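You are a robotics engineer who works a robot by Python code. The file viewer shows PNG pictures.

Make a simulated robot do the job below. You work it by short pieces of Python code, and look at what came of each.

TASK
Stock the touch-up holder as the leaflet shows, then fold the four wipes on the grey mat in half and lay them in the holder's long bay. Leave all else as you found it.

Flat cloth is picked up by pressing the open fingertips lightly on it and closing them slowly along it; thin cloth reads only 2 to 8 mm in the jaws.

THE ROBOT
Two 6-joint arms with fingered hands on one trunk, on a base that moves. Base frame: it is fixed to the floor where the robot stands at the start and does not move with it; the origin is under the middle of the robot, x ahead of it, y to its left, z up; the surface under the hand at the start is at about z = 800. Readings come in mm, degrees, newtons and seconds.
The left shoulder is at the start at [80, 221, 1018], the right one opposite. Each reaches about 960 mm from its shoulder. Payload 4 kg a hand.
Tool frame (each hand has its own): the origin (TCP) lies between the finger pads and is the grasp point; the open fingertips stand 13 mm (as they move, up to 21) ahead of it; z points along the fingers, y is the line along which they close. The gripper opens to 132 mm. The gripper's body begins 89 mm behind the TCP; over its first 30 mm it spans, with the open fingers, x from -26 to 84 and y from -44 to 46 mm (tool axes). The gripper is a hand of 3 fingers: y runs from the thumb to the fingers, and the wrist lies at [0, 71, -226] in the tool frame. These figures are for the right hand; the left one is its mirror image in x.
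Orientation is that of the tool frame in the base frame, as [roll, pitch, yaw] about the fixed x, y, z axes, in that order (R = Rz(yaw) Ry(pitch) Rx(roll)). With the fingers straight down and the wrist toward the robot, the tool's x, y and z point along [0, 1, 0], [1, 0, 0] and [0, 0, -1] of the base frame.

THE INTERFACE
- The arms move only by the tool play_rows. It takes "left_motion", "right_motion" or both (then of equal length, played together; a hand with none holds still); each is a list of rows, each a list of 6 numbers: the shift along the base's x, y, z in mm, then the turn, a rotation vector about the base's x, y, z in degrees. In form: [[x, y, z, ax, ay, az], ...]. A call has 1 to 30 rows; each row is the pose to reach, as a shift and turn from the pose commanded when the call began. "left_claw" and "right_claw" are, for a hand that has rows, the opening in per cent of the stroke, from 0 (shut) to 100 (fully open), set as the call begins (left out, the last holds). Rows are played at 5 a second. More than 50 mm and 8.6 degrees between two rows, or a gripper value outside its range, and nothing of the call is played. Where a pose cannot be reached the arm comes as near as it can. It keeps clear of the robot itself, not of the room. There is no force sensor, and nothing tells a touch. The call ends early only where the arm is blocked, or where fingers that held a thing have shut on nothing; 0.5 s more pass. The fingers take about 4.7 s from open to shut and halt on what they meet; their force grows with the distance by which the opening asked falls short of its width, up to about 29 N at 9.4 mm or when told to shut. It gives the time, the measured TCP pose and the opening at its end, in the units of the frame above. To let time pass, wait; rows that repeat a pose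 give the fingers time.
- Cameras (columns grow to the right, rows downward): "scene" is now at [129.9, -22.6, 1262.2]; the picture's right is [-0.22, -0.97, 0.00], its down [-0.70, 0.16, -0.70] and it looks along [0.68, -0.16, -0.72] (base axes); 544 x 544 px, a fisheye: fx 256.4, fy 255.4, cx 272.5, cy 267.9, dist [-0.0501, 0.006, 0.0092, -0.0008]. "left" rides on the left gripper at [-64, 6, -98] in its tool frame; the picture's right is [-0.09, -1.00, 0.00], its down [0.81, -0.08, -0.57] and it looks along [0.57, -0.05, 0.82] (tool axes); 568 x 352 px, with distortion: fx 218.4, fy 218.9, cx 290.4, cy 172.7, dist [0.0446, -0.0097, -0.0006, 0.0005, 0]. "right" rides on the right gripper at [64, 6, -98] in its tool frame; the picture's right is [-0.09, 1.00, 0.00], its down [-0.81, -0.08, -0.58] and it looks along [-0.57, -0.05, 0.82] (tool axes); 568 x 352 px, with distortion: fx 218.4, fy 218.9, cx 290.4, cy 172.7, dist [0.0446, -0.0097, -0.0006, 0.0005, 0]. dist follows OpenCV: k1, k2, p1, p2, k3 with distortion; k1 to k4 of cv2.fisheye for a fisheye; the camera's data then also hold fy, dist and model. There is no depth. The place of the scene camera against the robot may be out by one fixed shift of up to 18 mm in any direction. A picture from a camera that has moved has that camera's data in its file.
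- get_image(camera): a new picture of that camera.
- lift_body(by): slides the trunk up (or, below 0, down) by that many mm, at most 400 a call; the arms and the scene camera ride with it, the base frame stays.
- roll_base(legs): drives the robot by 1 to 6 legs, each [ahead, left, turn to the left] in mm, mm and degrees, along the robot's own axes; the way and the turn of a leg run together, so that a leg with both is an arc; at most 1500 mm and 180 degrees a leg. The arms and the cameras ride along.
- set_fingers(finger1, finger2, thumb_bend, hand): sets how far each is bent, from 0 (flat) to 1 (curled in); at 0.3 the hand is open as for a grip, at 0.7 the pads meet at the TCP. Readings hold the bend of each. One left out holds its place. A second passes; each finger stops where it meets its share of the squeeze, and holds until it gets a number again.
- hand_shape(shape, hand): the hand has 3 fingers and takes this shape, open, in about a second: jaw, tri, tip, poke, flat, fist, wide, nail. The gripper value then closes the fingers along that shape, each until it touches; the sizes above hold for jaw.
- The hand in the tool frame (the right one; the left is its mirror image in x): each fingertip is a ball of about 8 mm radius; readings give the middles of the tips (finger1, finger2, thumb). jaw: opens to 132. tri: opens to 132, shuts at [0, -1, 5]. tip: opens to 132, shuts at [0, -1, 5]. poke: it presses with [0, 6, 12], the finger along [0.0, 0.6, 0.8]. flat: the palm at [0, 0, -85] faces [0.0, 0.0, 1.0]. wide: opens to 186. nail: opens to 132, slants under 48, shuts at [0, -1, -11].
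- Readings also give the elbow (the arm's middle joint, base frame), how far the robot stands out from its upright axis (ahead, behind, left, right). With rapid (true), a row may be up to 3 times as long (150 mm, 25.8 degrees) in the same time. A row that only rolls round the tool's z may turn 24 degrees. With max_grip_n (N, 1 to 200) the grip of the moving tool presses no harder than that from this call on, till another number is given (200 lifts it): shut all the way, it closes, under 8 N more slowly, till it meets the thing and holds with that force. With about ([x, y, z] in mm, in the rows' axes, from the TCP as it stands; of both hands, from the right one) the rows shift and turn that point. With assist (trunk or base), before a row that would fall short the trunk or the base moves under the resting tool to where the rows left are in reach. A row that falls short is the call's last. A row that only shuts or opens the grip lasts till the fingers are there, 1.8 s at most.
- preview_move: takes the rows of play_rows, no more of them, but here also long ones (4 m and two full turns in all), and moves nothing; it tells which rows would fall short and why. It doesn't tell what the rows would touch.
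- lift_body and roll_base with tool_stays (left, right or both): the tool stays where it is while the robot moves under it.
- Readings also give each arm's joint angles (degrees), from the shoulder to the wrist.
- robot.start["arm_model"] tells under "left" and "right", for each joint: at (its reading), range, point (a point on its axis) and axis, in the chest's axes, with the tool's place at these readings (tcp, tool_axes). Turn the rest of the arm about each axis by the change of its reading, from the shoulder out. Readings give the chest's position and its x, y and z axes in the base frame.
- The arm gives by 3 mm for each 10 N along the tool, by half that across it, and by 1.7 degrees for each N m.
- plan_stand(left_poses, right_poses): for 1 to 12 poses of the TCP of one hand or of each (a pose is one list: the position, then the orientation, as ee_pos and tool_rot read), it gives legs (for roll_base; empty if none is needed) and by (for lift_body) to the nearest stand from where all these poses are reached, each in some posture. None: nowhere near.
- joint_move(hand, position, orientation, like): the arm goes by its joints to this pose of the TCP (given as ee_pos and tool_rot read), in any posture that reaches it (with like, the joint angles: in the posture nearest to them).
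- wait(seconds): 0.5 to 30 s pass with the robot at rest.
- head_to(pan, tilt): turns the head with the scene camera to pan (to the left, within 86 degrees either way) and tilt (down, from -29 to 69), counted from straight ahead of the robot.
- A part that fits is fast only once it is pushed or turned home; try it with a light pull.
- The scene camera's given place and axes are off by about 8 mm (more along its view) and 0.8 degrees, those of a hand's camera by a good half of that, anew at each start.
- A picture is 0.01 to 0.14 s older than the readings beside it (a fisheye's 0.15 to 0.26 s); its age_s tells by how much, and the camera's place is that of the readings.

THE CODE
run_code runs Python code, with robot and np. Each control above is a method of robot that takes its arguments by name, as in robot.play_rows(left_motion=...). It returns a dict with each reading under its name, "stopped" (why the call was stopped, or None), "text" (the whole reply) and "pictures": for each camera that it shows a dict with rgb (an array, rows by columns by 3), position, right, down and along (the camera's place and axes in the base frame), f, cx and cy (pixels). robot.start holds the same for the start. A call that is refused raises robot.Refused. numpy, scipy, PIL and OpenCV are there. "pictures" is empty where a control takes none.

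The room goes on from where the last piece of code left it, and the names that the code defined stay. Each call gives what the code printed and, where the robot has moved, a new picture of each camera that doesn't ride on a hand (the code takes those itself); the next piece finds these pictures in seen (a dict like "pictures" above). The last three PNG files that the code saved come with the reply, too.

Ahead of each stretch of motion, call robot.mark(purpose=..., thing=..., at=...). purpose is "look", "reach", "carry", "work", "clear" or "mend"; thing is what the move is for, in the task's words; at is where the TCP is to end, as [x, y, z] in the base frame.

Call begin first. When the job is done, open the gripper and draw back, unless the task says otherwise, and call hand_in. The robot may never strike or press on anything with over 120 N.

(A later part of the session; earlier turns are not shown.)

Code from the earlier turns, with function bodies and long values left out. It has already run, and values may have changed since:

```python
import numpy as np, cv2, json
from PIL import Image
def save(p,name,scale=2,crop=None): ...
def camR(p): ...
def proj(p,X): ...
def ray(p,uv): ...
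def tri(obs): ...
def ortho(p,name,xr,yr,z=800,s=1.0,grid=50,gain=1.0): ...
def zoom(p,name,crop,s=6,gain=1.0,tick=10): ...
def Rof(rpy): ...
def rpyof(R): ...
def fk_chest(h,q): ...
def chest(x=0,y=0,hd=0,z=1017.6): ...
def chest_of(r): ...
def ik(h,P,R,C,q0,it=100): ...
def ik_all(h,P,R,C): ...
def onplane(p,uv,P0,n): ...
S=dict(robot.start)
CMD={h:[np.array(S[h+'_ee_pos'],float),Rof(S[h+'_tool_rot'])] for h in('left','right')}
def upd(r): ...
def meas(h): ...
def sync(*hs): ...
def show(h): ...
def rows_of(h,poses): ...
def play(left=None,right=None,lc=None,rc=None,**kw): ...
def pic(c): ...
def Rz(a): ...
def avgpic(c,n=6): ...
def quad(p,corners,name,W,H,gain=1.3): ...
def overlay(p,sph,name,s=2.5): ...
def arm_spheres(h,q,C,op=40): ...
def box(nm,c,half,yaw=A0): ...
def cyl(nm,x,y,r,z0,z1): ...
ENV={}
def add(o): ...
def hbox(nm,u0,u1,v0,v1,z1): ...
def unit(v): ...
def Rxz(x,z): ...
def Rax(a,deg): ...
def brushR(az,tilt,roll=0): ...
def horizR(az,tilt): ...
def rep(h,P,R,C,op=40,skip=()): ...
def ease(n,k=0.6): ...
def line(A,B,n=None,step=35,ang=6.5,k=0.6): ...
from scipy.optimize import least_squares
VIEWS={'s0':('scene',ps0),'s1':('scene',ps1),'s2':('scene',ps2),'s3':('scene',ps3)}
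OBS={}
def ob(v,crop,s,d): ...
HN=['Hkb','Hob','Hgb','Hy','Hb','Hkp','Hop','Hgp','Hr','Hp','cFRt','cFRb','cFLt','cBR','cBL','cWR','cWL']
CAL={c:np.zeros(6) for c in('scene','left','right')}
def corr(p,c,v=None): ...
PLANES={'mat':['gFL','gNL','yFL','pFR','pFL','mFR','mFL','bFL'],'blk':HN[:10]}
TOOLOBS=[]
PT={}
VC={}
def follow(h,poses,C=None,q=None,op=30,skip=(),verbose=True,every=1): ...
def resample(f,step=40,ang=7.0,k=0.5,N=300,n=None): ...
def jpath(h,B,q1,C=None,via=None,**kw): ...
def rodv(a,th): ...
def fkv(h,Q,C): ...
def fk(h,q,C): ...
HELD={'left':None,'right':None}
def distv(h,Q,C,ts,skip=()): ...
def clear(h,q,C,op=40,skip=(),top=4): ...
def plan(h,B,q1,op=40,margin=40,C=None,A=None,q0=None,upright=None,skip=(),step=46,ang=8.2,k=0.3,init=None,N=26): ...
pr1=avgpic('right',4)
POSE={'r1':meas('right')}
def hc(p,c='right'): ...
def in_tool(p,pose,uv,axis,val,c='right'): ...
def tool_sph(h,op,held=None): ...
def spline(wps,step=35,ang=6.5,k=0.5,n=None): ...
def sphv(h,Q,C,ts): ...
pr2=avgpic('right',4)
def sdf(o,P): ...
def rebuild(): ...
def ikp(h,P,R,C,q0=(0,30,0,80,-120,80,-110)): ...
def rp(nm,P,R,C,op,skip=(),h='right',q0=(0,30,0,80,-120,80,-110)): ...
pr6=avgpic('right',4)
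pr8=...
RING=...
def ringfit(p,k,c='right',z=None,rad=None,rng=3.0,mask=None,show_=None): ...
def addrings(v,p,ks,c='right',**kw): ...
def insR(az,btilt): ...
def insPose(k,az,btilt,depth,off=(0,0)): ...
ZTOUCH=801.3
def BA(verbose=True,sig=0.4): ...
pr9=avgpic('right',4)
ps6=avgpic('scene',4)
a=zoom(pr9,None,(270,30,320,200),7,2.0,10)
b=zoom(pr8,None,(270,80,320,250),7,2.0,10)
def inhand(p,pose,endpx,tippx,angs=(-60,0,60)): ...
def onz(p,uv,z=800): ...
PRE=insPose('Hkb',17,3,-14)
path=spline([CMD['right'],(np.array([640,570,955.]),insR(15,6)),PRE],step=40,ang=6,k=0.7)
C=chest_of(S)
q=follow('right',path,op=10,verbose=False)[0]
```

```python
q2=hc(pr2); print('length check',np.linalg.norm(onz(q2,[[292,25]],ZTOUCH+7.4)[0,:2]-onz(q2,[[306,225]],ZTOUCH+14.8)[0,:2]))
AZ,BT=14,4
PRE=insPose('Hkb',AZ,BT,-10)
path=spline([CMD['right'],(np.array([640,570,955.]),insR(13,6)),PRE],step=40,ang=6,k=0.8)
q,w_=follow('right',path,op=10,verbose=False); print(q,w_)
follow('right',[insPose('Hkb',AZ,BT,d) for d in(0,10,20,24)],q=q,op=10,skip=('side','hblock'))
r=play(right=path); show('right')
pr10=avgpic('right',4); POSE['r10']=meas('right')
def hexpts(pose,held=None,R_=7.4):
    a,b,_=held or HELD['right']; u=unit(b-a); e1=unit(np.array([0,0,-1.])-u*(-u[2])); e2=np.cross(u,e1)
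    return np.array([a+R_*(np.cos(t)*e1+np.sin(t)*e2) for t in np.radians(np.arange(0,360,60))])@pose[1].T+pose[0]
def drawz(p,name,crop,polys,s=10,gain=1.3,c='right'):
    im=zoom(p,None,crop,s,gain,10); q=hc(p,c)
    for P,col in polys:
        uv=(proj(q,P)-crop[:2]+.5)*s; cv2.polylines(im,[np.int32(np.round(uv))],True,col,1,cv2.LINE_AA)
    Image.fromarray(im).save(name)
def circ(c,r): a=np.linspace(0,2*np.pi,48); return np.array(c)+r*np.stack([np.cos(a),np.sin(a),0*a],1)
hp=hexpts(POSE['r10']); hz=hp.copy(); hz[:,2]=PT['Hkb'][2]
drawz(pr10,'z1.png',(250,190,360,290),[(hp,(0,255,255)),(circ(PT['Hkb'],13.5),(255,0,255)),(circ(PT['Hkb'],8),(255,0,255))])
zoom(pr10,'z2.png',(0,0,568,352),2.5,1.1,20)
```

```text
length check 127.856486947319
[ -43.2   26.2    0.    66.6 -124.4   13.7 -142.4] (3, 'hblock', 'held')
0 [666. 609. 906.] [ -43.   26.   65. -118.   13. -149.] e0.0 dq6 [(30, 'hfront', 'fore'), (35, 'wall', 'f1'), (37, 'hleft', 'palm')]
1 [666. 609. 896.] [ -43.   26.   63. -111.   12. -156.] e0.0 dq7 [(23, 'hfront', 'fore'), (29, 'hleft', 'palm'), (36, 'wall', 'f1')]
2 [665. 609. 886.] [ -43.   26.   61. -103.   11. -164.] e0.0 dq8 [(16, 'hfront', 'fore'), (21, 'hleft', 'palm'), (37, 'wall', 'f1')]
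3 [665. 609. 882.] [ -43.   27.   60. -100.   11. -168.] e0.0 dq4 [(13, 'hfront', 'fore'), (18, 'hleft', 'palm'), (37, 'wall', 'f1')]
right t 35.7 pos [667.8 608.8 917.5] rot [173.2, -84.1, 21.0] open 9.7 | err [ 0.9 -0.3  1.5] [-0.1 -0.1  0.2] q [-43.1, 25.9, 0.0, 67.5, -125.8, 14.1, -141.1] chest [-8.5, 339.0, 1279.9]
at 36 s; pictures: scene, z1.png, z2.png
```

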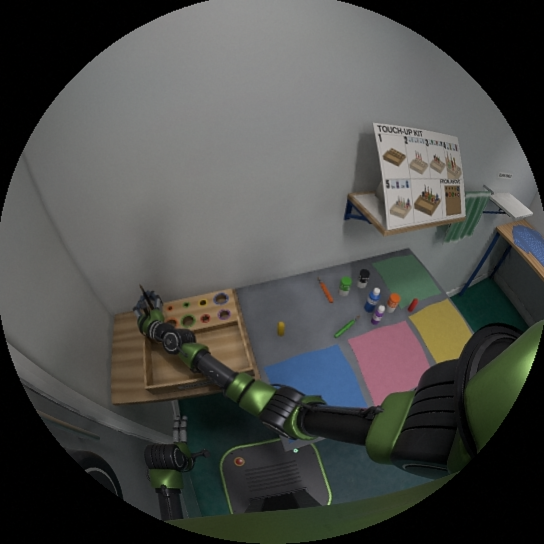

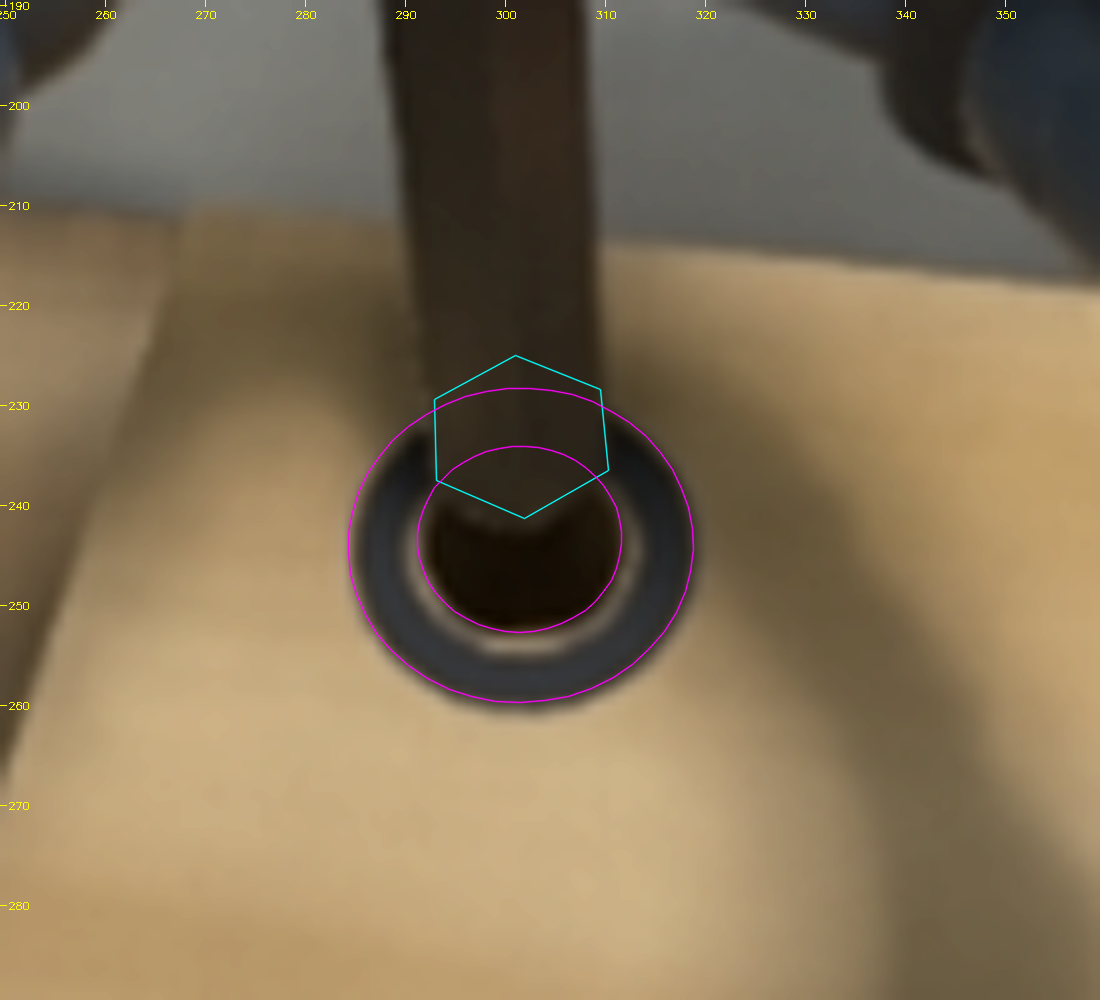

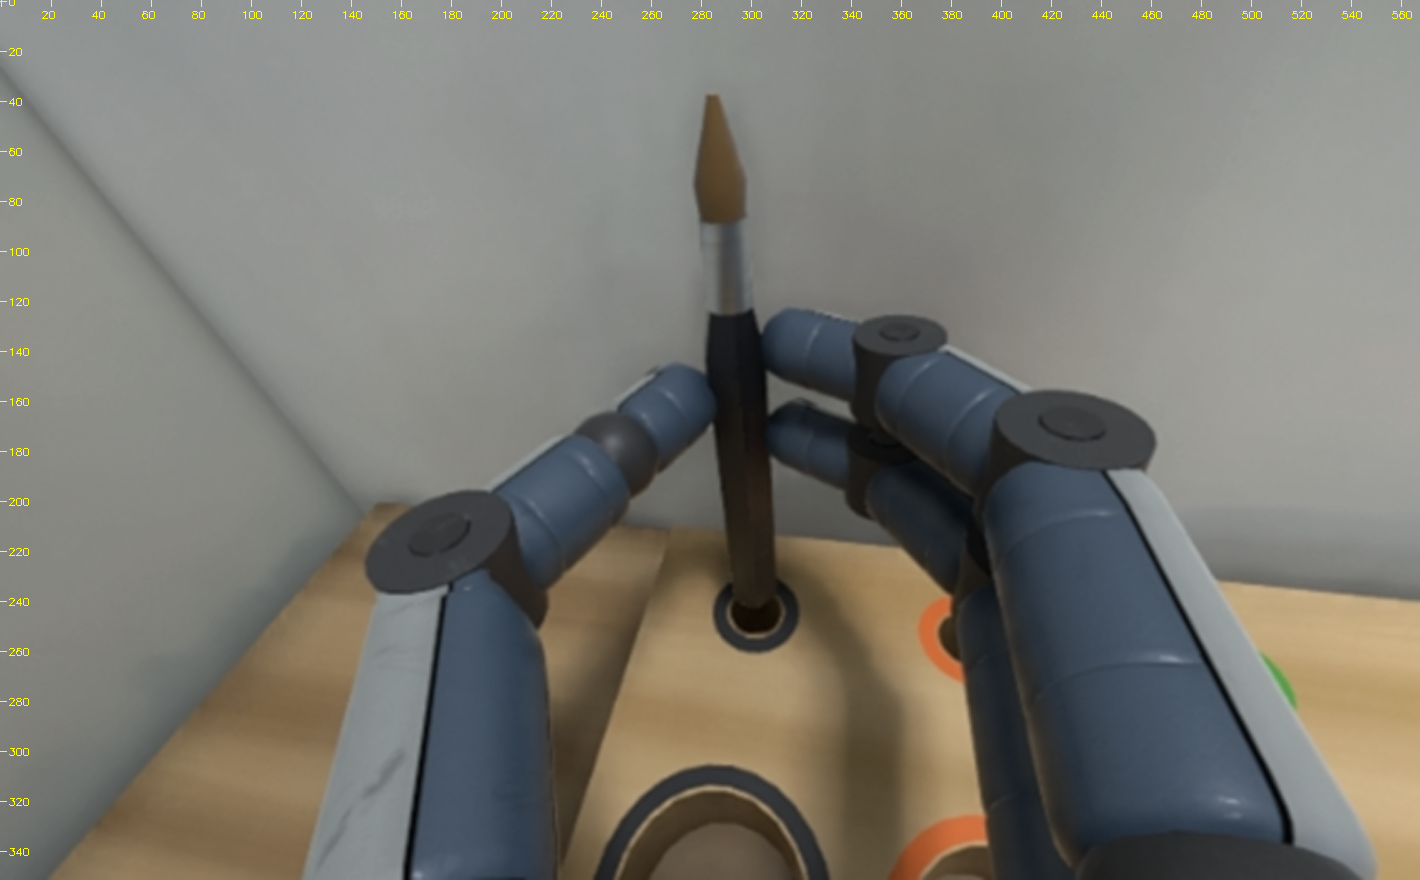

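```python
for k,r_ in dict(Hkb=13.6,Hob=13.6,Hgb=13.6,Hy=17.6,Hr=17.5,Hp=21.8,Hkp=26.8,Hop=26.8,Hgp=26.8,Hb=26.8).items(): RING[k]=(0,r_)
addrings('r10',pr10,['Hkb','Hob','Hkp'],rng=2.0)
BA(); print(PT['Hkb'],PT['Hob'],PT['Hgb'])
HELD['right']=inhand(pr6,POSE['r6'],np.array([[293.3,239.2],[302.3,242.5],[310.6,237.0]]),(284.6,37.5)); print(HELD['right'])
X,rad,n=ringfit(pr10,'Hkb',rng=1.5); print(X,rad,n)
X2,rad2,n=ringfit(pr10,'Hkb',rad=7.9,rng=.8); print(X2,rad2,n)
p,R=POSE['r10']; print('end',p+R@HELD['right'][0])
```

```text
Hkb [666.  611.2 836.5] d [-0.7 -0.4  0. ] r 13.4 19
Hob [669.8 553.4 836.5] d [0.1 3.5 0. ] r 14.8 9
Hkp [596.4 607.7 836.5] d [-0.1 -0.4  0. ] r 26.5 25
scene [12.44, -1.25, -7.6, 0.07, -0.24, 0.7] sd [2.1, 2.24, 1.26, 0.19, 0.14, 0.1]
left [0.0, -0.0, 0.0, 0.0, 0.0, -0.0] sd [3.5, 3.5, 4.0, 0.4, 0.4, 0.4]
right [-5.51, 1.23, -1.89, -0.31, 0.16, 0.16] sd [0.59, 0.69, 0.76, 0.19, 0.11, 0.13]
[801.4 836.6] [0.5 1.5]
s0 rms 0.16 [0.31, 0.32, -0.16, -0.0, -0.01, 0.05] {}
s1 rms 0.22 [0.06, 0.21, -0.01, 0.03, 0.01, -0.01] {}
s2 rms 0.17 [-0.31, -1.06, -0.04, 0.02, -0.01, -0.07] {}
s3 rms 0.17 [-0.09, 0.22, 0.23, -0.04, 0.0, 0.02] {}
r1 rms 0.20 [0.32, 0.08, 0.09, -0.01, -0.05, -0.02] {}
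r0 rms 0.14 [-0.03, -0.2, 0.17, -0.08, -0.01, -0.03] {}
r2 rms 0.13 [-0.17, 0.18, -0.6, 0.04, -0.11, 0.01] {}
r4 rms 0.18 [-0.04, -0.01, 0.33, 0.0, 0.08, -0.05] {}
r8 rms 0.08 [-0.13, 0.02, -0.3, -0.07, 0.04, 0.0] {}
r9 rms 0.06 [0.09, -0.09, 0.04, -0.01, -0.01, 0.0] {}
r10 rms 0.01 [0.01, 0.07, 0.01, 0.01, -0.0, 0.0] {}
tool [[-1.1, -1.9], [-1.3, -0.0], [-1.0, -1.2], [2.4, 0.2], [1.3, 0.9], [0.4, 1.2]]
[666.6 611.4 836.6] [669.6 549.7 836.6] [673.1 487.7 836.6]
fit [ 584.7 -227.9    7.4    2.9] res [-0.1 -0.   0.2 -0.  -0.1  0.1] len 126.09323880623741
(array([-69. ,  -3.2,   8.3]), array([57. , -1.9,  4.1]), 7)
[666.  611.2 836.6] 13.40815962127513 19
[666.2 611.3 836.6] 7.758258101767448 54
end [668.4 611.4 848. ]
at 36 s; pictures: none, as the robot has not moved
```

```python
def insert_path(hole,pose,depths,dtilt=None):
    # hole and pose come from the same picture; returns commanded poses
    a,b,_=HELD['right']; p,R=pose; end=p+R@a; u=R@unit(b-a)
    at=end-u*(end[2]-hole[2])/u[2]; c=hole-at; h=(end[2]-hole[2])/u[2]
    print('correction',c,'height %.1f'%h,'lean',np.degrees(u[:2]))
    return [(CMD['right'][0]+c-u*(h+d),CMD['right'][1]) for d in depths],u
hole=np.array([666.1,611.3,836.6])
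ip,u=insert_path(hole,POSE['r10'],[-6,-2,1,3.5])
r=play(right=ip); show('right')
pr11=avgpic('right',4); POSE['r11']=meas('right')
drawz(pr11,'z1.png',(250,190,360,290),[(hexpts(POSE['r11']),(0,255,255)),(circ(hole,13.5),(255,0,255))],gain=2.0)
print(np.abs(pr11['rgb'][30:130,270:310].astype(int)-pr10['rgb'][30:130,270:310]).mean())
a=zoom(pr10,None,(270,30,320,200),5,1.2,10); b=zoom(pr11,None,(270,30,320,200),5,1.2,10)
Image.fromarray(np.concatenate([a,b],1)).save('z2.png')
```

```text
correction [-1.5  0.1  0. ] height 11.4 lean [3.8 1.1]
right t 36.8 pos [665.  607.8 902.5] rot [174.2, -84.1, 20.0] open 9.7 | err [ 0.6 -1.2  1.3] [ 0.  -0.   0.2] q [-43.3, 25.6, 0.0, 65.5, -117.9, 12.8, -149.1] chest [-8.5, 339.0, 1279.9]
8.598916666666666
at 37 s; pictures: scene, z1.png, z2.png
```

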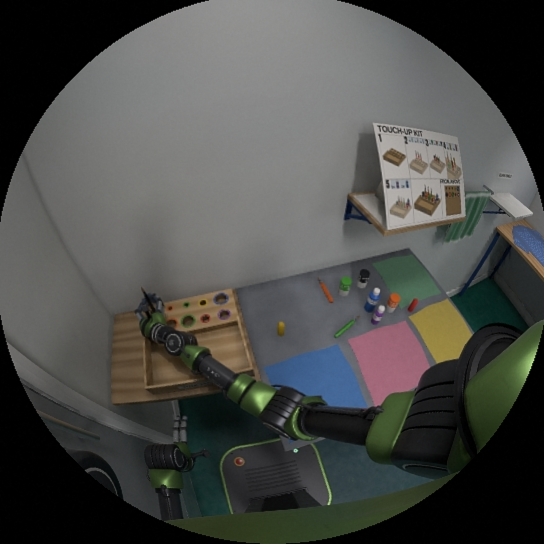

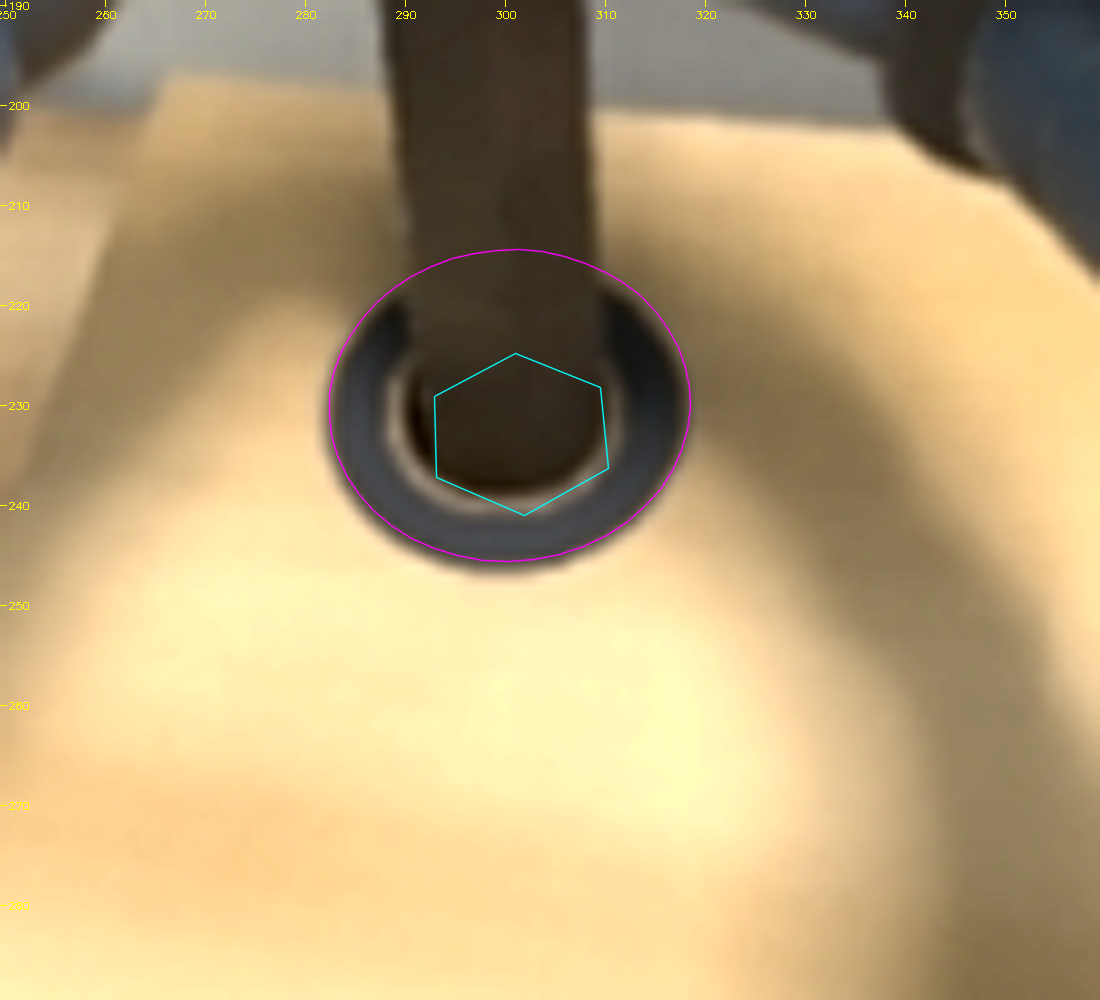

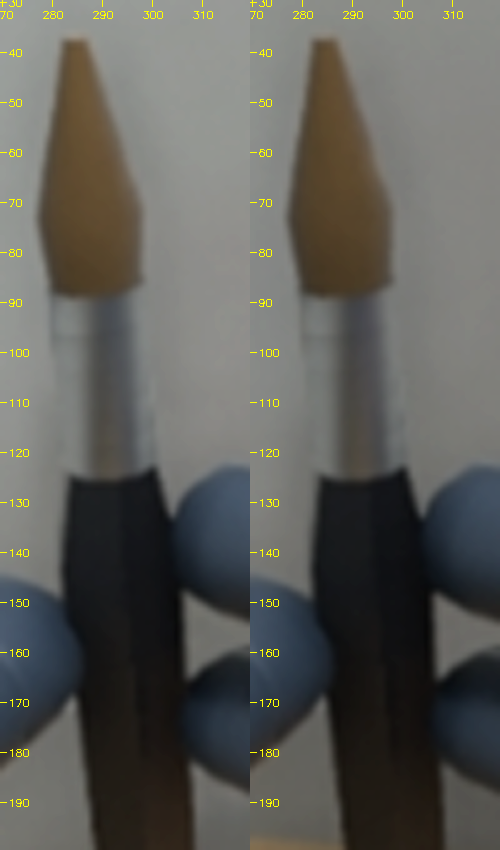

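```python
def about(pose,pt,axis,deg):
    Rr=Rax(axis,deg); return (np.array(pt)+Rr@(pose[0]-pt),Rr@pose[1])
P0=(CMD['right'][0]+[-0.1,0.7,0],CMD['right'][1]); ax_=Rz(AZ)@[0,1,0]
ip=[]
for d,t in((4,-.3),(10,-.7),(15,-1),(17.5,-1)):
    ip.append(about((P0[0]-u*d,P0[1]),hole,ax_,t))
follow('right',ip,op=10,skip=('side','hblock'))
r=play(right=ip); show('right')
if not r['stopped']:
    robot.mark(purpose='clear',thing='black brush',at=list(map(float,ip[-1][0])))
    r=play(right=[ip[-1]],rc=19); show('right')
pr12=avgpic('right',4); POSE['r12']=meas('right')
zoom(pr12,'z1.png',(200,0,420,290),4,1.3,10)
```

```text
0 [664. 610. 897.] [ -43.   26.   64. -112.   12. -156.] e0.0 dq6 [(22, 'hfront', 'fore'), (29, 'hleft', 'palm'), (38, 'wall', 'f1')]
1 [663. 609. 891.] [ -44.   26.   62. -104.   11. -163.] e0.0 dq8 [(17, 'hfront', 'fore'), (23, 'hleft', 'palm'), (39, 'wall', 'f1')]
2 [662. 609. 886.] [ -44.   26.   61.  -98.   11. -170.] e0.0 dq7 [(12, 'hfront', 'fore'), (19, 'hleft', 'palm'), (39, 'wall', 'f1')]
3 [662. 609. 884.] [ -44.   26.   61.  -95.   11. -172.] e1.2 dq2 [(11, 'hfront', 'fore'), (17, 'hleft', 'palm'), (39, 'wall', 'f1')]
right t 37.9 pos [662.7 607.8 885. ] rot [173.0, -85.1, 21.1] open 9.7 | err [ 0.4 -1.3  1.4] [ 0.  -0.   0.1] q [-43.4, 25.8, 0.0, 61.7, -97.8, 11.2, -170.1] chest [-8.5, 339.0, 1279.9]
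right t 39.2 pos [662.6 607.9 885. ] rot [173.0, -85.1, 21.1] open 25.2 | err [ 0.3 -1.2  1.4] [ 0.  -0.   0.1] q [-43.4, 25.8, 0.0, 61.7, -98.0, 11.2, -170.0] chest [-8.5, 339.0, 1279.9]
at 39 s; pictures: scene, z1.png
```

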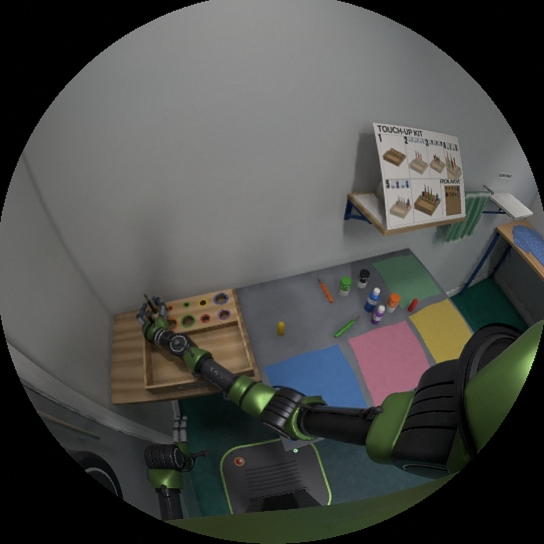

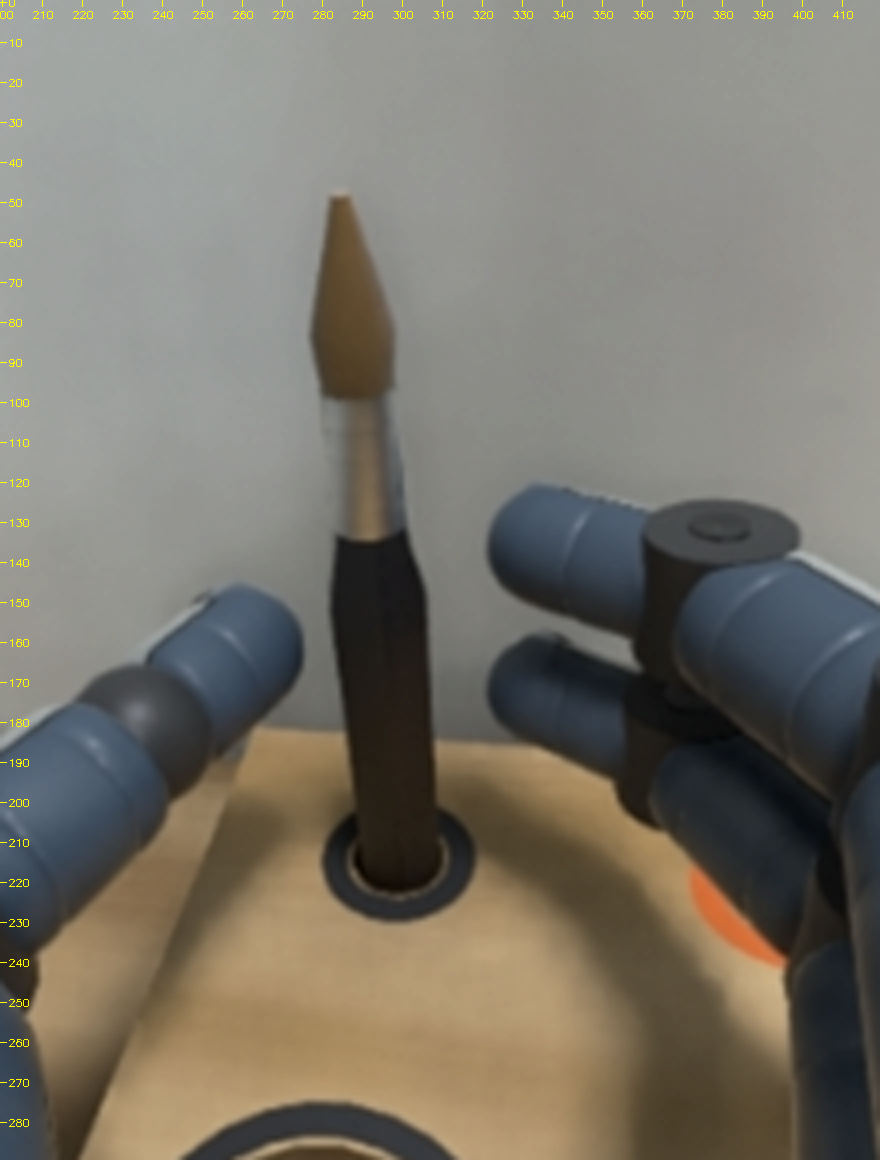

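```python
HELD['right']=None
add(cyl('kbrush',*PT['Hkb'][:2],9,836,938))
oE=PT['oE'].copy(); oTip=PT['oTip'].copy(); print(oE,PT['oT'],oTip,PT['gpot'])
print(onz(hc(pr1),np.array([[217,206],[236,282],[291,486]])/2.5-.5,ZTOUCH+np.array([7.4,7.4,9])))
d=oTip-oE; azo=np.degrees(np.arctan2(d[1],d[0])); bo=Rz(azo)[:,0]; print(azo,np.linalg.norm(d))
C=chest_of(S)
for al in(68,72):
  for tl,ro in((2,-1.5),(2,-3),(1,-2)):
    Go=oE+bo*al+[0,1.5,0]; Go[2]=814.5; print(al,tl,ro,Go,end=''); rp('o',Go,brushR(azo,tl,ro),C,22,('tips',))
Go=oE+bo*70+[0,1.5,0]; Go[2]=814.5
W2=(Go+[-3,3,17],brushR(azo,-1,-5))
zt=CMD['right'][1][:,2]
OUT=(CMD['right'][0]-zt*32+[0,0,20],insR_prev:=Rax(Rz(AZ)@[0,1,0],3)@CMD['right'][1])
q=ik('right',*OUT,C,S['right_joint angles'])[0]
q1=ikp('right',*W2,C)[0]
pl=plan('right',W2,q1,op=24,margin=45,A=OUT,q0=q,k=0.45)
path=line(CMD['right'],OUT,n=2,k=0)+pl; print(len(path)); follow('right',path,op=24)
```

```text
[585.9 -17.3 807.6] [679.2 -12.6 807.9] [714.2 -12.2 809.5] [620.6 -79.8 866.6]
[[714.1 -11.6 808.7]
 [678.6 -12.7 808.7]
 [583.9 -19.6 810.3]]
2.299755511757635 128.3692934284153
68 2 -1.5 [653.8 -13.1 814.5]   o [  18.   43.   55. -142.  110. -100.] e0 [(3, 'gpot', 'f2'), (10, 'wall', 'cam'), (13, 'br1b', 'fore')]
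68 2 -3 [653.8 -13.1 814.5]   o [  17.   42.   56. -144.  110. -100.] e0 [(4, 'gpot', 'f2'), (10, 'wall', 'cam'), (16, 'br1b', 'fore')]
68 1 -2 [653.8 -13.1 814.5]   o [  18.   42.   57. -142.  110. -100.] e0 [(3, 'gpot', 'f2'), (12, 'wall', 'cam'), (15, 'br1b', 'fore')]
72 2 -1.5 [657.8 -12.9 814.5]   o [  18.   44.   54. -142.  110. -100.] e0 [(6, 'gpot', 'f2'), (6, 'wall', 'cam'), (12, 'br1b', 'fore')]
72 2 -3 [657.8 -12.9 814.5]   o [  17.   43.   55. -144.  110. -100.] e0 [(6, 'wall', 'cam'), (7, 'gpot', 'f2'), (15, 'br1b', 'fore')]
72 1 -2 [657.8 -12.9 814.5]   o [  18.   43.   56. -142.  110. -100.] e0 [(6, 'gpot', 'f2'), (8, 'wall', 'cam'), (14, 'br1b', 'fore')]
20
0 [647. 605. 895.] [ -44.   23.   68. -123.   12. -143.] e0.0 dq27 [(7, 'kbrush', 'thumb'), (20, 'hfront', 'fore'), (29, 'hblock', 'lug')]
1 [631. 601. 906.] [ -45.   21.   75. -142.   15. -124.] e0.0 dq20 [(19, 'kbrush', 'f1'), (32, 'hfront', 'fore'), (42, 'hleft', 'thumb')]
2 [628. 580. 906.] [ -43.   18.   80. -142.   21. -121.] e0.0 dq6 [(23, 'kbrush', 'thumb'), (37, 'hfront', 'fore'), (47, 'hleft', 'thumb')]
3 [622. 555. 907.] [ -41.   15.   87. -142.   27. -119.] e0.0 dq6 [(40, 'kbrush', 'thumb'), (44, 'hfront', 'fore'), (49, 'hblock', 'f2')]
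4 [617. 526. 908.] [ -38.   12.   93. -142.   35. -117.] e0.0 dq7 [(50, 'hblock', 'f2'), (53, 'hfront', 'fore'), (57, 'hright', 'fore')]
5 [613. 493. 908.] [ -34.   10.   98. -142.   43. -114.] e0.0 dq8 [(50, 'hblock', 'f2'), (63, 'hfront', 'fore'), (63, 'hright', 'fore')]
6 [615. 457. 908.] [ -30.    9.  102. -140.   51. -112.] e0.0 dq9 [(50, 'hblock', 'f2'), (63, 'mat', 'elbow'), (75, 'hfront', 'fore')]
7 [622. 418. 906.] [ -24.   10.  104. -138.   60. -110.] e0.0 dq9 [(48, 'hblock', 'f2'), (64, 'mat', 'elbow'), (67, 'hright', 'f2')]
8 [633. 378. 905.] [ -18.   12.  105. -136.   69. -108.] e0.0 dq9 [(47, 'hblock', 'f2'), (59, 'hright', 'f2'), (67, 'mat', 'elbow')]
9 [644. 337. 903.] [ -13.   14.  104. -133.   77. -106.] e0.0 dq8 [(45, 'hblock', 'f2'), (64, 'wall', 'f1'), (67, 'hright', 'f2')]
10 [652. 294. 901.] [  -7.   17.  102. -131.   85. -105.] e0.0 dq8 [(53, 'hblock', 'thumb'), (58, 'wall', 'f1'), (71, 'hright', 'thumb')]
11 [654. 251. 898.] [  -3.   19.  100. -130.   92. -103.] e0.0 dq7 [(58, 'wall', 'f1'), (62, 'hblock', 'thumb'), (76, 'mat', 'f2')]
12 [652. 208. 892.] [   2.   22.   98. -130.   99. -102.] e0.0 dq6 [(62, 'wall', 'f1'), (71, 'mat', 'f2'), (89, 'hblock', 'thumb')]
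13 [648. 168. 883.] [   5.   24.   95. -131.  104. -100.] e0.0 dq5 [(61, 'wall', 'cam'), (63, 'mat', 'f2'), (105, 'ycr', 'thumb')]
14 [645. 130. 873.] [   8.   26.   91. -133.  108.  -99.] e0.0 dq4 [(54, 'mat', 'f2'), (55, 'wall', 'cam'), (103, 'br1c', 'wrist')]
15 [645.  95. 861.] [  10.   28.   87. -135.  110.  -98.] e0.0 dq5 [(44, 'mat', 'f2'), (47, 'wall', 'cam'), (80, 'br1c', 'wrist')]
16 [647.  64. 851.] [  12.   31.   81. -137.  111.  -98.] e0.0 dq6 [(35, 'mat', 'f2'), (38, 'wall', 'cam'), (60, 'br1b', 'wrist')]
17 [650.  35. 843.] [  14.   34.   75. -140.  112.  -98.] e0.0 dq6 [(27, 'mat', 'thumb'), (28, 'wall', 'cam'), (41, 'br1b', 'wrist')]
18 [652.  11. 836.] [  16.   37.   70. -142.  112.  -98.] e0.0 dq6 [(20, 'mat', 'thumb'), (21, 'wall', 'cam'), (25, 'br1b', 'wrist')]
19 [653. -10. 832.] [  17.   40.   65. -144.  112.  -98.] e0.0 dq5 [(9, 'gpot', 'f2'), (13, 'br1b', 'wrist'), (15, 'mat', 'thumb')]
at 39 s; pictures: none, as the robot has not moved
```

```python
wl=onz(hc(pr1),np.array([[0,194],[300,104],[600,15]])/2.5-.5,ZTOUCH); print(wl,[round(float(sdf(ENV['wall'],np.array([w_]))[0]),1) for w_ in wl])
OUT=(CMD['right'][0]-zt*36+[0,0,20],Rax(Rz(AZ)@[0,1,0],3)@CMD['right'][1])
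q=ik('right',*OUT,C,S['right_joint angles'])[0]
W2=(Go+[-3,4,17],brushR(azo,-1,-5)); q1=ikp('right',*W2,C)[0]
pl=plan('right',W2,q1,op=24,margin=45,A=OUT,q0=q,k=0.6)
path=line(CMD['right'],OUT,n=2,k=0.0)+pl
print(follow('right',path,op=24,verbose=False)); print(robot.preview_move(right_motion=rows_of('right',path))['text'])
robot.mark(purpose='reach',thing='orange brush',at=list(map(float,Go)))
r=play(right=path); show('right')
pr13=avgpic('right',4); POSE['r13']=meas('right')
zoom(pr13,'z1.png',(0,0,568,352),2.5,1.3,20)
```

```text
[[ 750.    94.2  801.3]
 [ 756.2  -53.2  801.3]
 [ 760.2 -198.   801.3]] [-3.9, -2.2, 1.5]
(array([  16.6,   39.5,    0. ,   64.7, -143.9,  111.8,  -98.1]), (8, 'kbrush', 'thumb'))
every row is in reach
right fingertips at the last pose, as now bent (base frame): [[666.0, -30.0, 829.0], [642.0, -31.0, 829.0], [653.0, 12.0, 826.0]]
right t 44.6 pos [653.4  -9.4 831.9] rot [175.1, -1.1, 2.5] open 25.6 | err [ 0.6 -0.4  0.4] [ 0.1 -0.1  0.1] q [16.6, 39.3, 0.0, 65.5, -143.7, 112.2, -97.9] chest [-7.9, 337.2, 1279.9]
at 45 s; pictures: scene, z1.png
```

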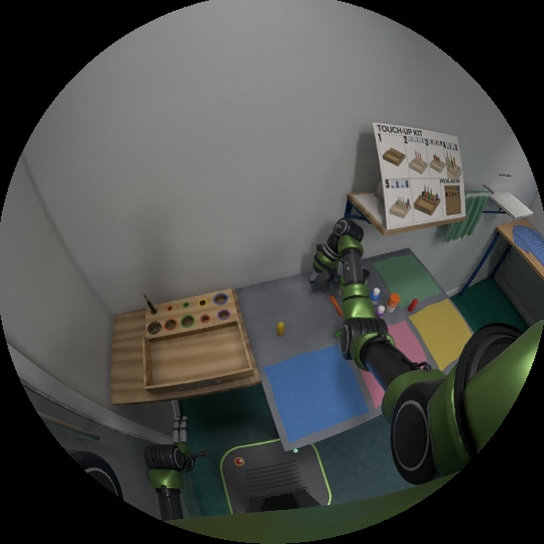

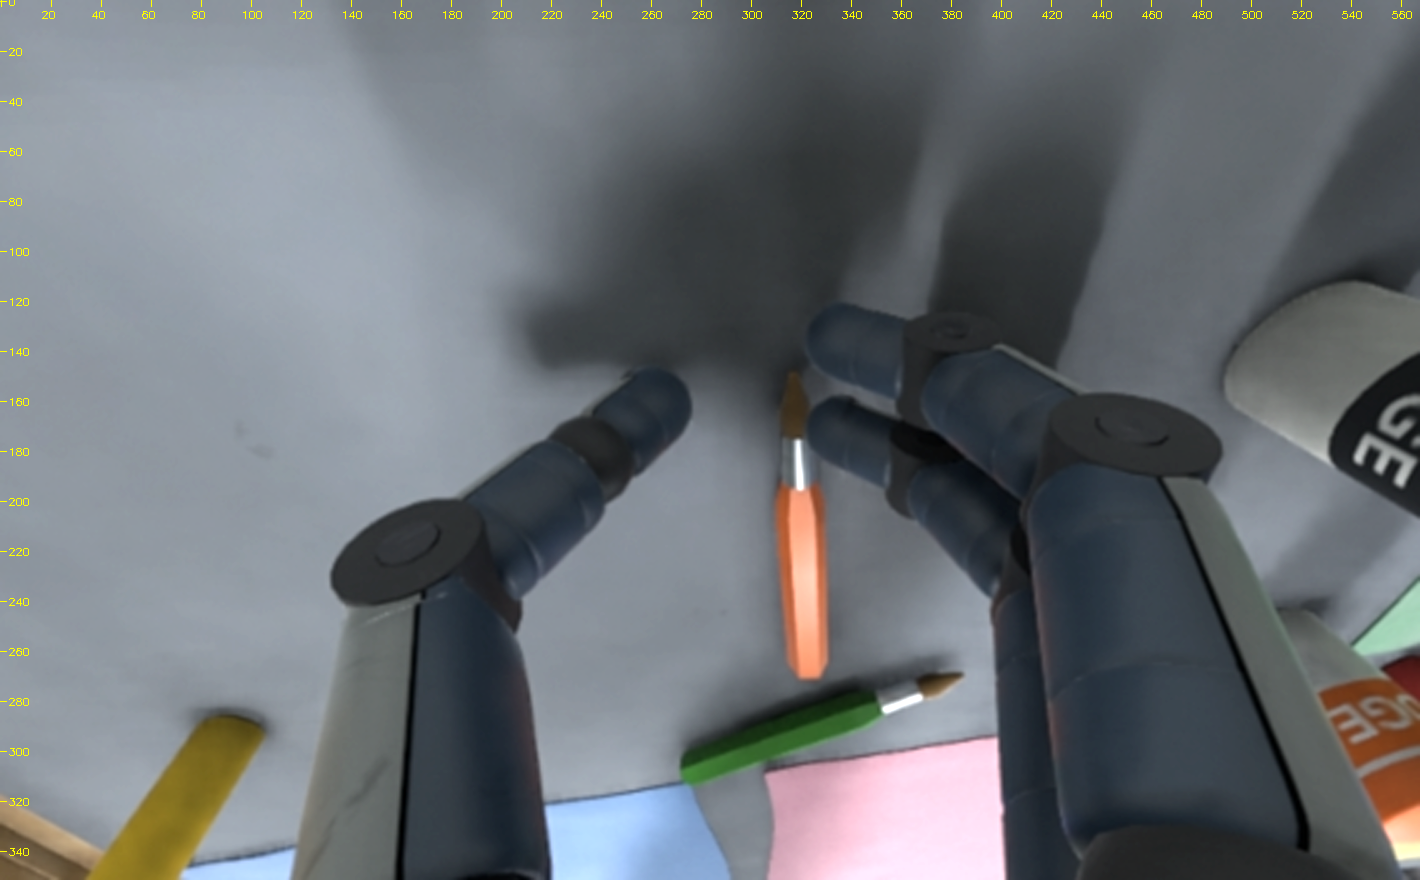

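```python
ps7=avgpic('scene',4)
a=zoom(ps6,None,(300,235,430,350),5,1.6,10); b=zoom(ps7,None,(300,235,430,350),5,1.6,10)
Image.fromarray(np.concatenate([a,b],1)).save('z1.png')
q=hc(pr13); print(q['position'])
print(onz(q,np.array([[794,370],[799,485],[810,676]])/2.5-.5,ZTOUCH+np.array([6.4,6.4,12.8])))
print('green',onz(q,np.array([[963,677],[880,703],[686,770]])/2.5-.5,ZTOUCH+7), PT['gE'],PT['gT'])
print('pFL',onz(q,np.array([[765,772]])/2.5-.5,ZTOUCH),PT['pFL'])
print(proj(q,[PT['gpot'],np.r_[PT['gpot'][:2],801],np.r_[PT['kpot'][:2],801],PT['oTip']]))
```

```text
[715.4   1.1 932.5]
[[648.7 -23.6 807.7]
 [610.1 -25.8 807.7]
 [522.2 -30.5 814.1]]
green [[501.2 -95.5 808.3]
 [488.2 -62.5 808.3]
 [451.3  22.7 808.3]] [448.3  22.5 809.3] [485.1 -63.8 810.4]
pFL [[425.5 -13.9 801.3]] [427.2 -13.9 801.7]
[[450.8 242.4]
 [389.1 170.3]
 [519.4 138.1]
 [296.2  24.8]]
at 45 s; pictures: z1.png
```

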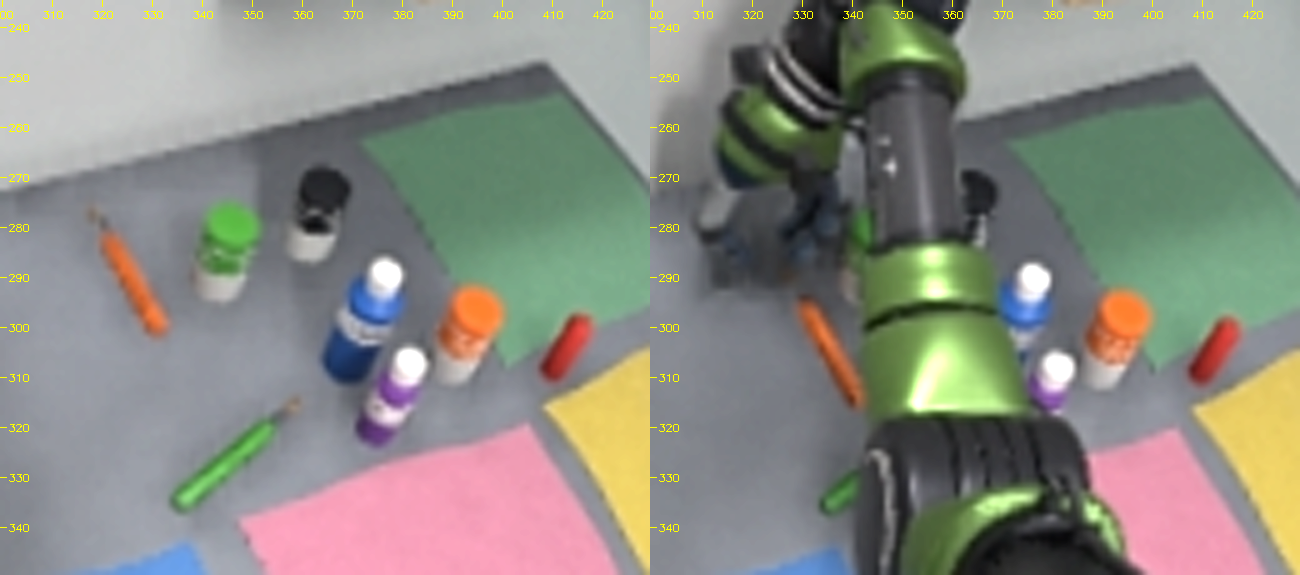

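```python
oTip=np.array([648.7,-23.6,807.7]); oE=np.array([522.2,-30.5,807.7]); d=oTip-oE; azo=np.degrees(np.arctan2(d[1],d[0])); bo=Rz(azo)[:,0]
Go=oE+bo*52.5+[-0.4,0.8,0]; Go[2]=812.3
GP=(Go,brushR(azo,3,-1.5))
path=spline([CMD['right'],(np.array([618,-2,836.]),brushR(azo,0,-5)),(np.array([583,-10,834.]),brushR(azo,1,-4)),(Go+[0,2,12],brushR(azo,2.5,-2.5)),GP],n=9,k=0.7)
q,w_=follow('right',path,op=24,skip=('tips',))
HELD['right']=((oE-Go-[0,0,2.3])@GP[1],(oTip-Go-[0,0,2.3])@GP[1],7)
for az,bt,dp in((14,5,12),(14,5,15),(18,5,14)): rp('Hob',*insPose('Hob',az,bt,dp),C,10,('side',),q0=(-30,30,0,70,-120,25,-140)); print(clear('right',ikp('right',*insPose('Hob',az,bt,dp),C,(-30,30,0,70,-120,25,-140))[0],C,10,('side',),6))
HELD['right']=None
```

```text
0 [647.  -8. 832.] [  17.   38.   67. -144.  113.  -97.] e0.0 dq1 [(8, 'gpot', 'f2'), (16, 'br1b', 'wrist'), (22, 'wall', 'cam')]
1 [638.  -5. 834.] [  16.   37.   70. -144.  114.  -97.] e0.0 dq3 [(8, 'gpot', 'f2'), (19, 'br1b', 'wrist'), (28, 'br1c', 'wrist')]
2 [625.  -3. 835.] [  17.   35.   73. -143.  115.  -96.] e6.1 dq4 [(11, 'gpot', 'f2'), (24, 'br1b', 'wrist'), (28, 'br1c', 'wrist')]
3 [609.  -2. 836.] [  17.   33.   77. -142.  115.  -94.] e15.4 dq4 [(14, 'gpot', 'f2'), (28, 'br1c', 'wrist'), (29, 'br1b', 'wrist')]
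4 [593.  -4. 836.] [  18.   31.   81. -142.  115.  -94.] e24.2 dq3 [(10, 'gpot', 'f1'), (27, 'br1c', 'wrist'), (34, 'br1b', 'wrist')]
5 [581. -13. 833.] [  19.   30.   82. -141.  115.  -94.] e31.5 dq1 [(1, 'gpot', 'f1'), (24, 'br1c', 'fore'), (31, 'shelf', 'fore')]
6 [575. -23. 827.] [  21.   30.   80. -140.  115.  -95.] e34.8 dq2 [(-10, 'gpot', 'f1'), (19, 'br1c', 'fore'), (30, 'shelf', 'wrist')]
7 [574. -27. 818.] [  21.   30.   78. -140.  115.  -96.] e32.1 dq2 [(-14, 'gpot', 'f1'), (25, 'br1c', 'fore'), (32, 'shelf', 'wrist')]
8 [574. -27. 812.] [  21.   30.   77. -140.  115.  -97.] e29.2 dq1 [(-16, 'gpot', 'f1'), (28, 'br1c', 'wrist'), (37, 'br1b', 'wrist')]
   Hob [ -38.   20.   72. -114.   18. -151.] e0 [(-19, 'hblock', 'held'), (8, 'hfront', 'fore'), (24, 'hright', 'fore')]
[(-19, 'hblock', 'held'), (8, 'hfront', 'fore'), (24, 'hright', 'fore'), (26, 'kbrush', 'thumb'), (35, 'wall', 'held'), (52, 'mat', 'elbow')]
   Hob [ -38.   20.   71. -113.   18. -153.] e0 [(-22, 'hblock', 'held'), (6, 'hfront', 'fore'), (23, 'hright', 'fore')]
[(-22, 'hblock', 'held'), (6, 'hfront', 'fore'), (23, 'hright', 'fore'), (27, 'kbrush', 'thumb'), (35, 'wall', 'held'), (51, 'mat', 'elbow')]
   Hob [ -36.   19.   72. -108.   23. -158.] e0 [(-21, 'hblock', 'held'), (7, 'hfront', 'fore'), (15, 'hright', 'fore')]
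[(-21, 'hblock', 'held'), (7, 'hfront', 'fore'), (15, 'hright', 'fore'), (29, 'kbrush', 'thumb'), (36, 'wall', 'held'), (51, 'mat', 'elbow')]
at 45 s; pictures: none, as the robot has not moved
```

```python
gE=np.array([449.5,22.5,808.7]); gTip=np.array([501.2,-95.5,808.7]); d=gTip-gE; azg=np.degrees(np.arctan2(d[1],d[0])); bg=Rz(azg)[:,0]
Ho=((oE-Go-[0,0,2.3])@GP[1],(oTip-Go-[0,0,2.3])@GP[1],7)
Gg=gE+bg*70; Gg[2]=814.5; Rg=brushR(azg,3,-1.5); Hg=((gE-Gg)@Rg,(gTip-Gg)@Rg,7)
C0=chest_of(S)
for dz in(20,35,50,65):
    C=(C0[0]+[0,0,dz],C0[1]); print('dz',dz); HELD['right']=None
    rp('opick',Go+[0,0,2.3],GP[1],C,24,('tips',)); rp('oabove',Go+[0,2,14],brushR(azo,2,-2),C,24,('tips',)); rp('gpick',Gg,Rg,C,24,('tips',))
    HELD['right']=Ho
    for az,bt,dp in((8,5,14),(14,5,14),(22,5,14)): rp('Hob%d'%az,*insPose('Hob',az,bt,dp),C,10,('side','hblock'),q0=(-30,30,0,70,-120,25,-140))
    HELD['right']=Hg
    for az,bt,dp in((4,4,20),(12,4,20)): rp('Hgb%d'%az,*insPose('Hgb',az,bt,dp),C,10,('side','hblock'),q0=(-30,30,0,70,-120,25,-140))
HELD['right']=None
```

```text
dz 20
   opick [  21.   30.   75. -141.  115.  -99.] e19 [(-11, 'gpot', 'f1'), (28, 'br1c', 'wrist'), (35, 'shelf', 'wrist')]
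   oabove [  21.   29.   78. -141.  115.  -98.] e23 [(-8, 'gpot', 'f1'), (19, 'br1c', 'fore'), (28, 'shelf', 'wrist')]
   gpick [  28.    6.  109. -149.   91.  -44.] e0 [(15, 'bbot', 'cam'), (22, 'bbot2', 'cam'), (30, 'pbot', 'cam')]
   Hob8 [ -41.   21.   66. -112.    8. -154.] e0 [(14, 'hfront', 'fore'), (23, 'kbrush', 'thumb'), (35, 'wall', 'held')]
   Hob14 [ -38.   20.   67. -102.   17. -164.] e0 [(13, 'hfront', 'fore'), (26, 'kbrush', 'thumb'), (29, 'hright', 'fore')]
   Hob22 [ -35.   20.   67.  -98.   28. -169.] e0 [(15, 'hfront', 'fore'), (17, 'hright', 'fore'), (30, 'kbrush', 'thumb')]
   Hgb4 [ -37.   15.   75. -129.   10. -137.] e0 [(16, 'hfront', 'fore'), (25, 'hright', 'fore'), (37, 'wall', 'held')]
   Hgb12 [ -33.   14.   77. -108.   20. -158.] e0 [(14, 'hfront', 'fore'), (15, 'hright', 'fore'), (37, 'wall', 'f1')]
dz 35
   opick [  21.   29.   73. -142.  115. -100.] e10 [(-6, 'gpot', 'f1'), (28, 'br1c', 'wrist'), (36, 'br1b', 'wrist')]
   oabove [  21.   29.   76. -142.  115.  -99.] e15 [(-4, 'gpot', 'f1'), (19, 'br1c', 'fore'), (28, 'shelf', 'wrist')]
   gpick [  28.    5.  107. -149.   89.  -45.] e0 [(15, 'bbot', 'cam'), (22, 'bbot2', 'cam'), (30, 'pbot', 'cam')]
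   Hob8 [ -41.   21.   63.  -92.    7. -172.] e5 [(18, 'hfront', 'fore'), (23, 'kbrush', 'thumb'), (34, 'wall', 'held')]
   Hob14 [ -38.   21.   64.  -93.   16. -172.] e4 [(18, 'hfront', 'fore'), (27, 'kbrush', 'thumb'), (34, 'hright', 'fore')]
   Hob22 [ -35.   20.   64.  -93.   28. -172.] e8 [(20, 'hfront', 'fore'), (23, 'hright', 'fore'), (31, 'kbrush', 'thumb')]
   Hgb4 [ -37.   16.   73. -115.    8. -151.] e0 [(19, 'hfront', 'fore'), (29, 'hright', 'fore'), (37, 'wall', 'held')]
   Hgb12 [ -33.   15.   74. -101.   20. -165.] e0 [(19, 'hfront', 'fore'), (19, 'hright', 'fore'), (37, 'wall', 'f1')]
dz 50
   opick [  21.   29.   70. -143.  115. -102.] e1 [(0, 'gpot', 'f1'), (28, 'br1c', 'wrist'), (36, 'br1b', 'wrist')]
   oabove [  21.   29.   74. -142.  115. -101.] e6 [(1, 'gpot', 'f1'), (20, 'br1c', 'fore'), (28, 'shelf', 'wrist')]
   gpick [  28.    5.  105. -149.   87.  -47.] e0 [(15, 'bbot', 'cam'), (22, 'bbot2', 'cam'), (30, 'pbot', 'cam')]
   Hob8 [ -42.   22.   60.  -75.    7. -172.] e47 [(23, 'hfront', 'fore'), (24, 'kbrush', 'thumb'), (30, 'wall', 'held')]
   Hob14 [ -39.   21.   61.  -84.   16. -172.] e29 [(23, 'hfront', 'fore'), (28, 'kbrush', 'thumb'), (30, 'wall', 'held')]
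   Hob22 [ -35.   21.   61.  -88.   28. -172.] e23 [(25, 'hfront', 'fore'), (30, 'hright', 'fore'), (30, 'wall', 'held')]
   Hgb4 [ -37.   16.   69.  -96.    8. -170.] e0 [(22, 'hfront', 'fore'), (33, 'hright', 'fore'), (37, 'wall', 'held')]
   Hgb12 [ -33.   15.   71.  -94.   19. -172.] e3 [(23, 'hfront', 'fore'), (24, 'hright', 'fore'), (37, 'wall', 'held')]
dz 65
   opick [  21.   29.   68. -143.  113. -104.] e0 [(0, 'gpot', 'f1'), (28, 'br1c', 'wrist'), (35, 'br1b', 'wrist')]
   oabove [  21.   28.   72. -143.  114. -103.] e0 [(3, 'gpot', 'f1'), (20, 'br1c', 'fore'), (29, 'shelf', 'wrist')]
   gpick [  28.    4.  103. -149.   85.  -48.] e0 [(15, 'bbot', 'cam'), (22, 'bbot2', 'cam'), (30, 'pbot', 'cam')]
   Hob8 [ -42.   22.   58.  -61.    7. -172.] e82 [(19, 'hfront', 'wrist'), (22, 'kbrush', 'thumb'), (35, 'wall', 'held')]
   Hob14 [ -39.   22.   57.  -75.   16. -172.] e52 [(27, 'kbrush', 'thumb'), (28, 'hfront', 'fore'), (29, 'wall', 'held')]
   Hob22 [ -35.   22.   57.  -82.   28. -172.] e38 [(28, 'wall', 'held'), (30, 'hfront', 'fore'), (30, 'kbrush', 'thumb')]
   Hgb4 [ -37.   16.   67.  -79.    7. -172.] e39 [(26, 'hfront', 'wrist'), (35, 'wall', 'held'), (39, 'hright', 'fore')]
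   Hgb12 [ -33.   16.   68.  -87.   19. -172.] e23 [(28, 'hfront', 'fore'), (28, 'hright', 'wrist'), (34, 'wall', 'held')]
at 45 s; pictures: none, as the robot has not moved
```

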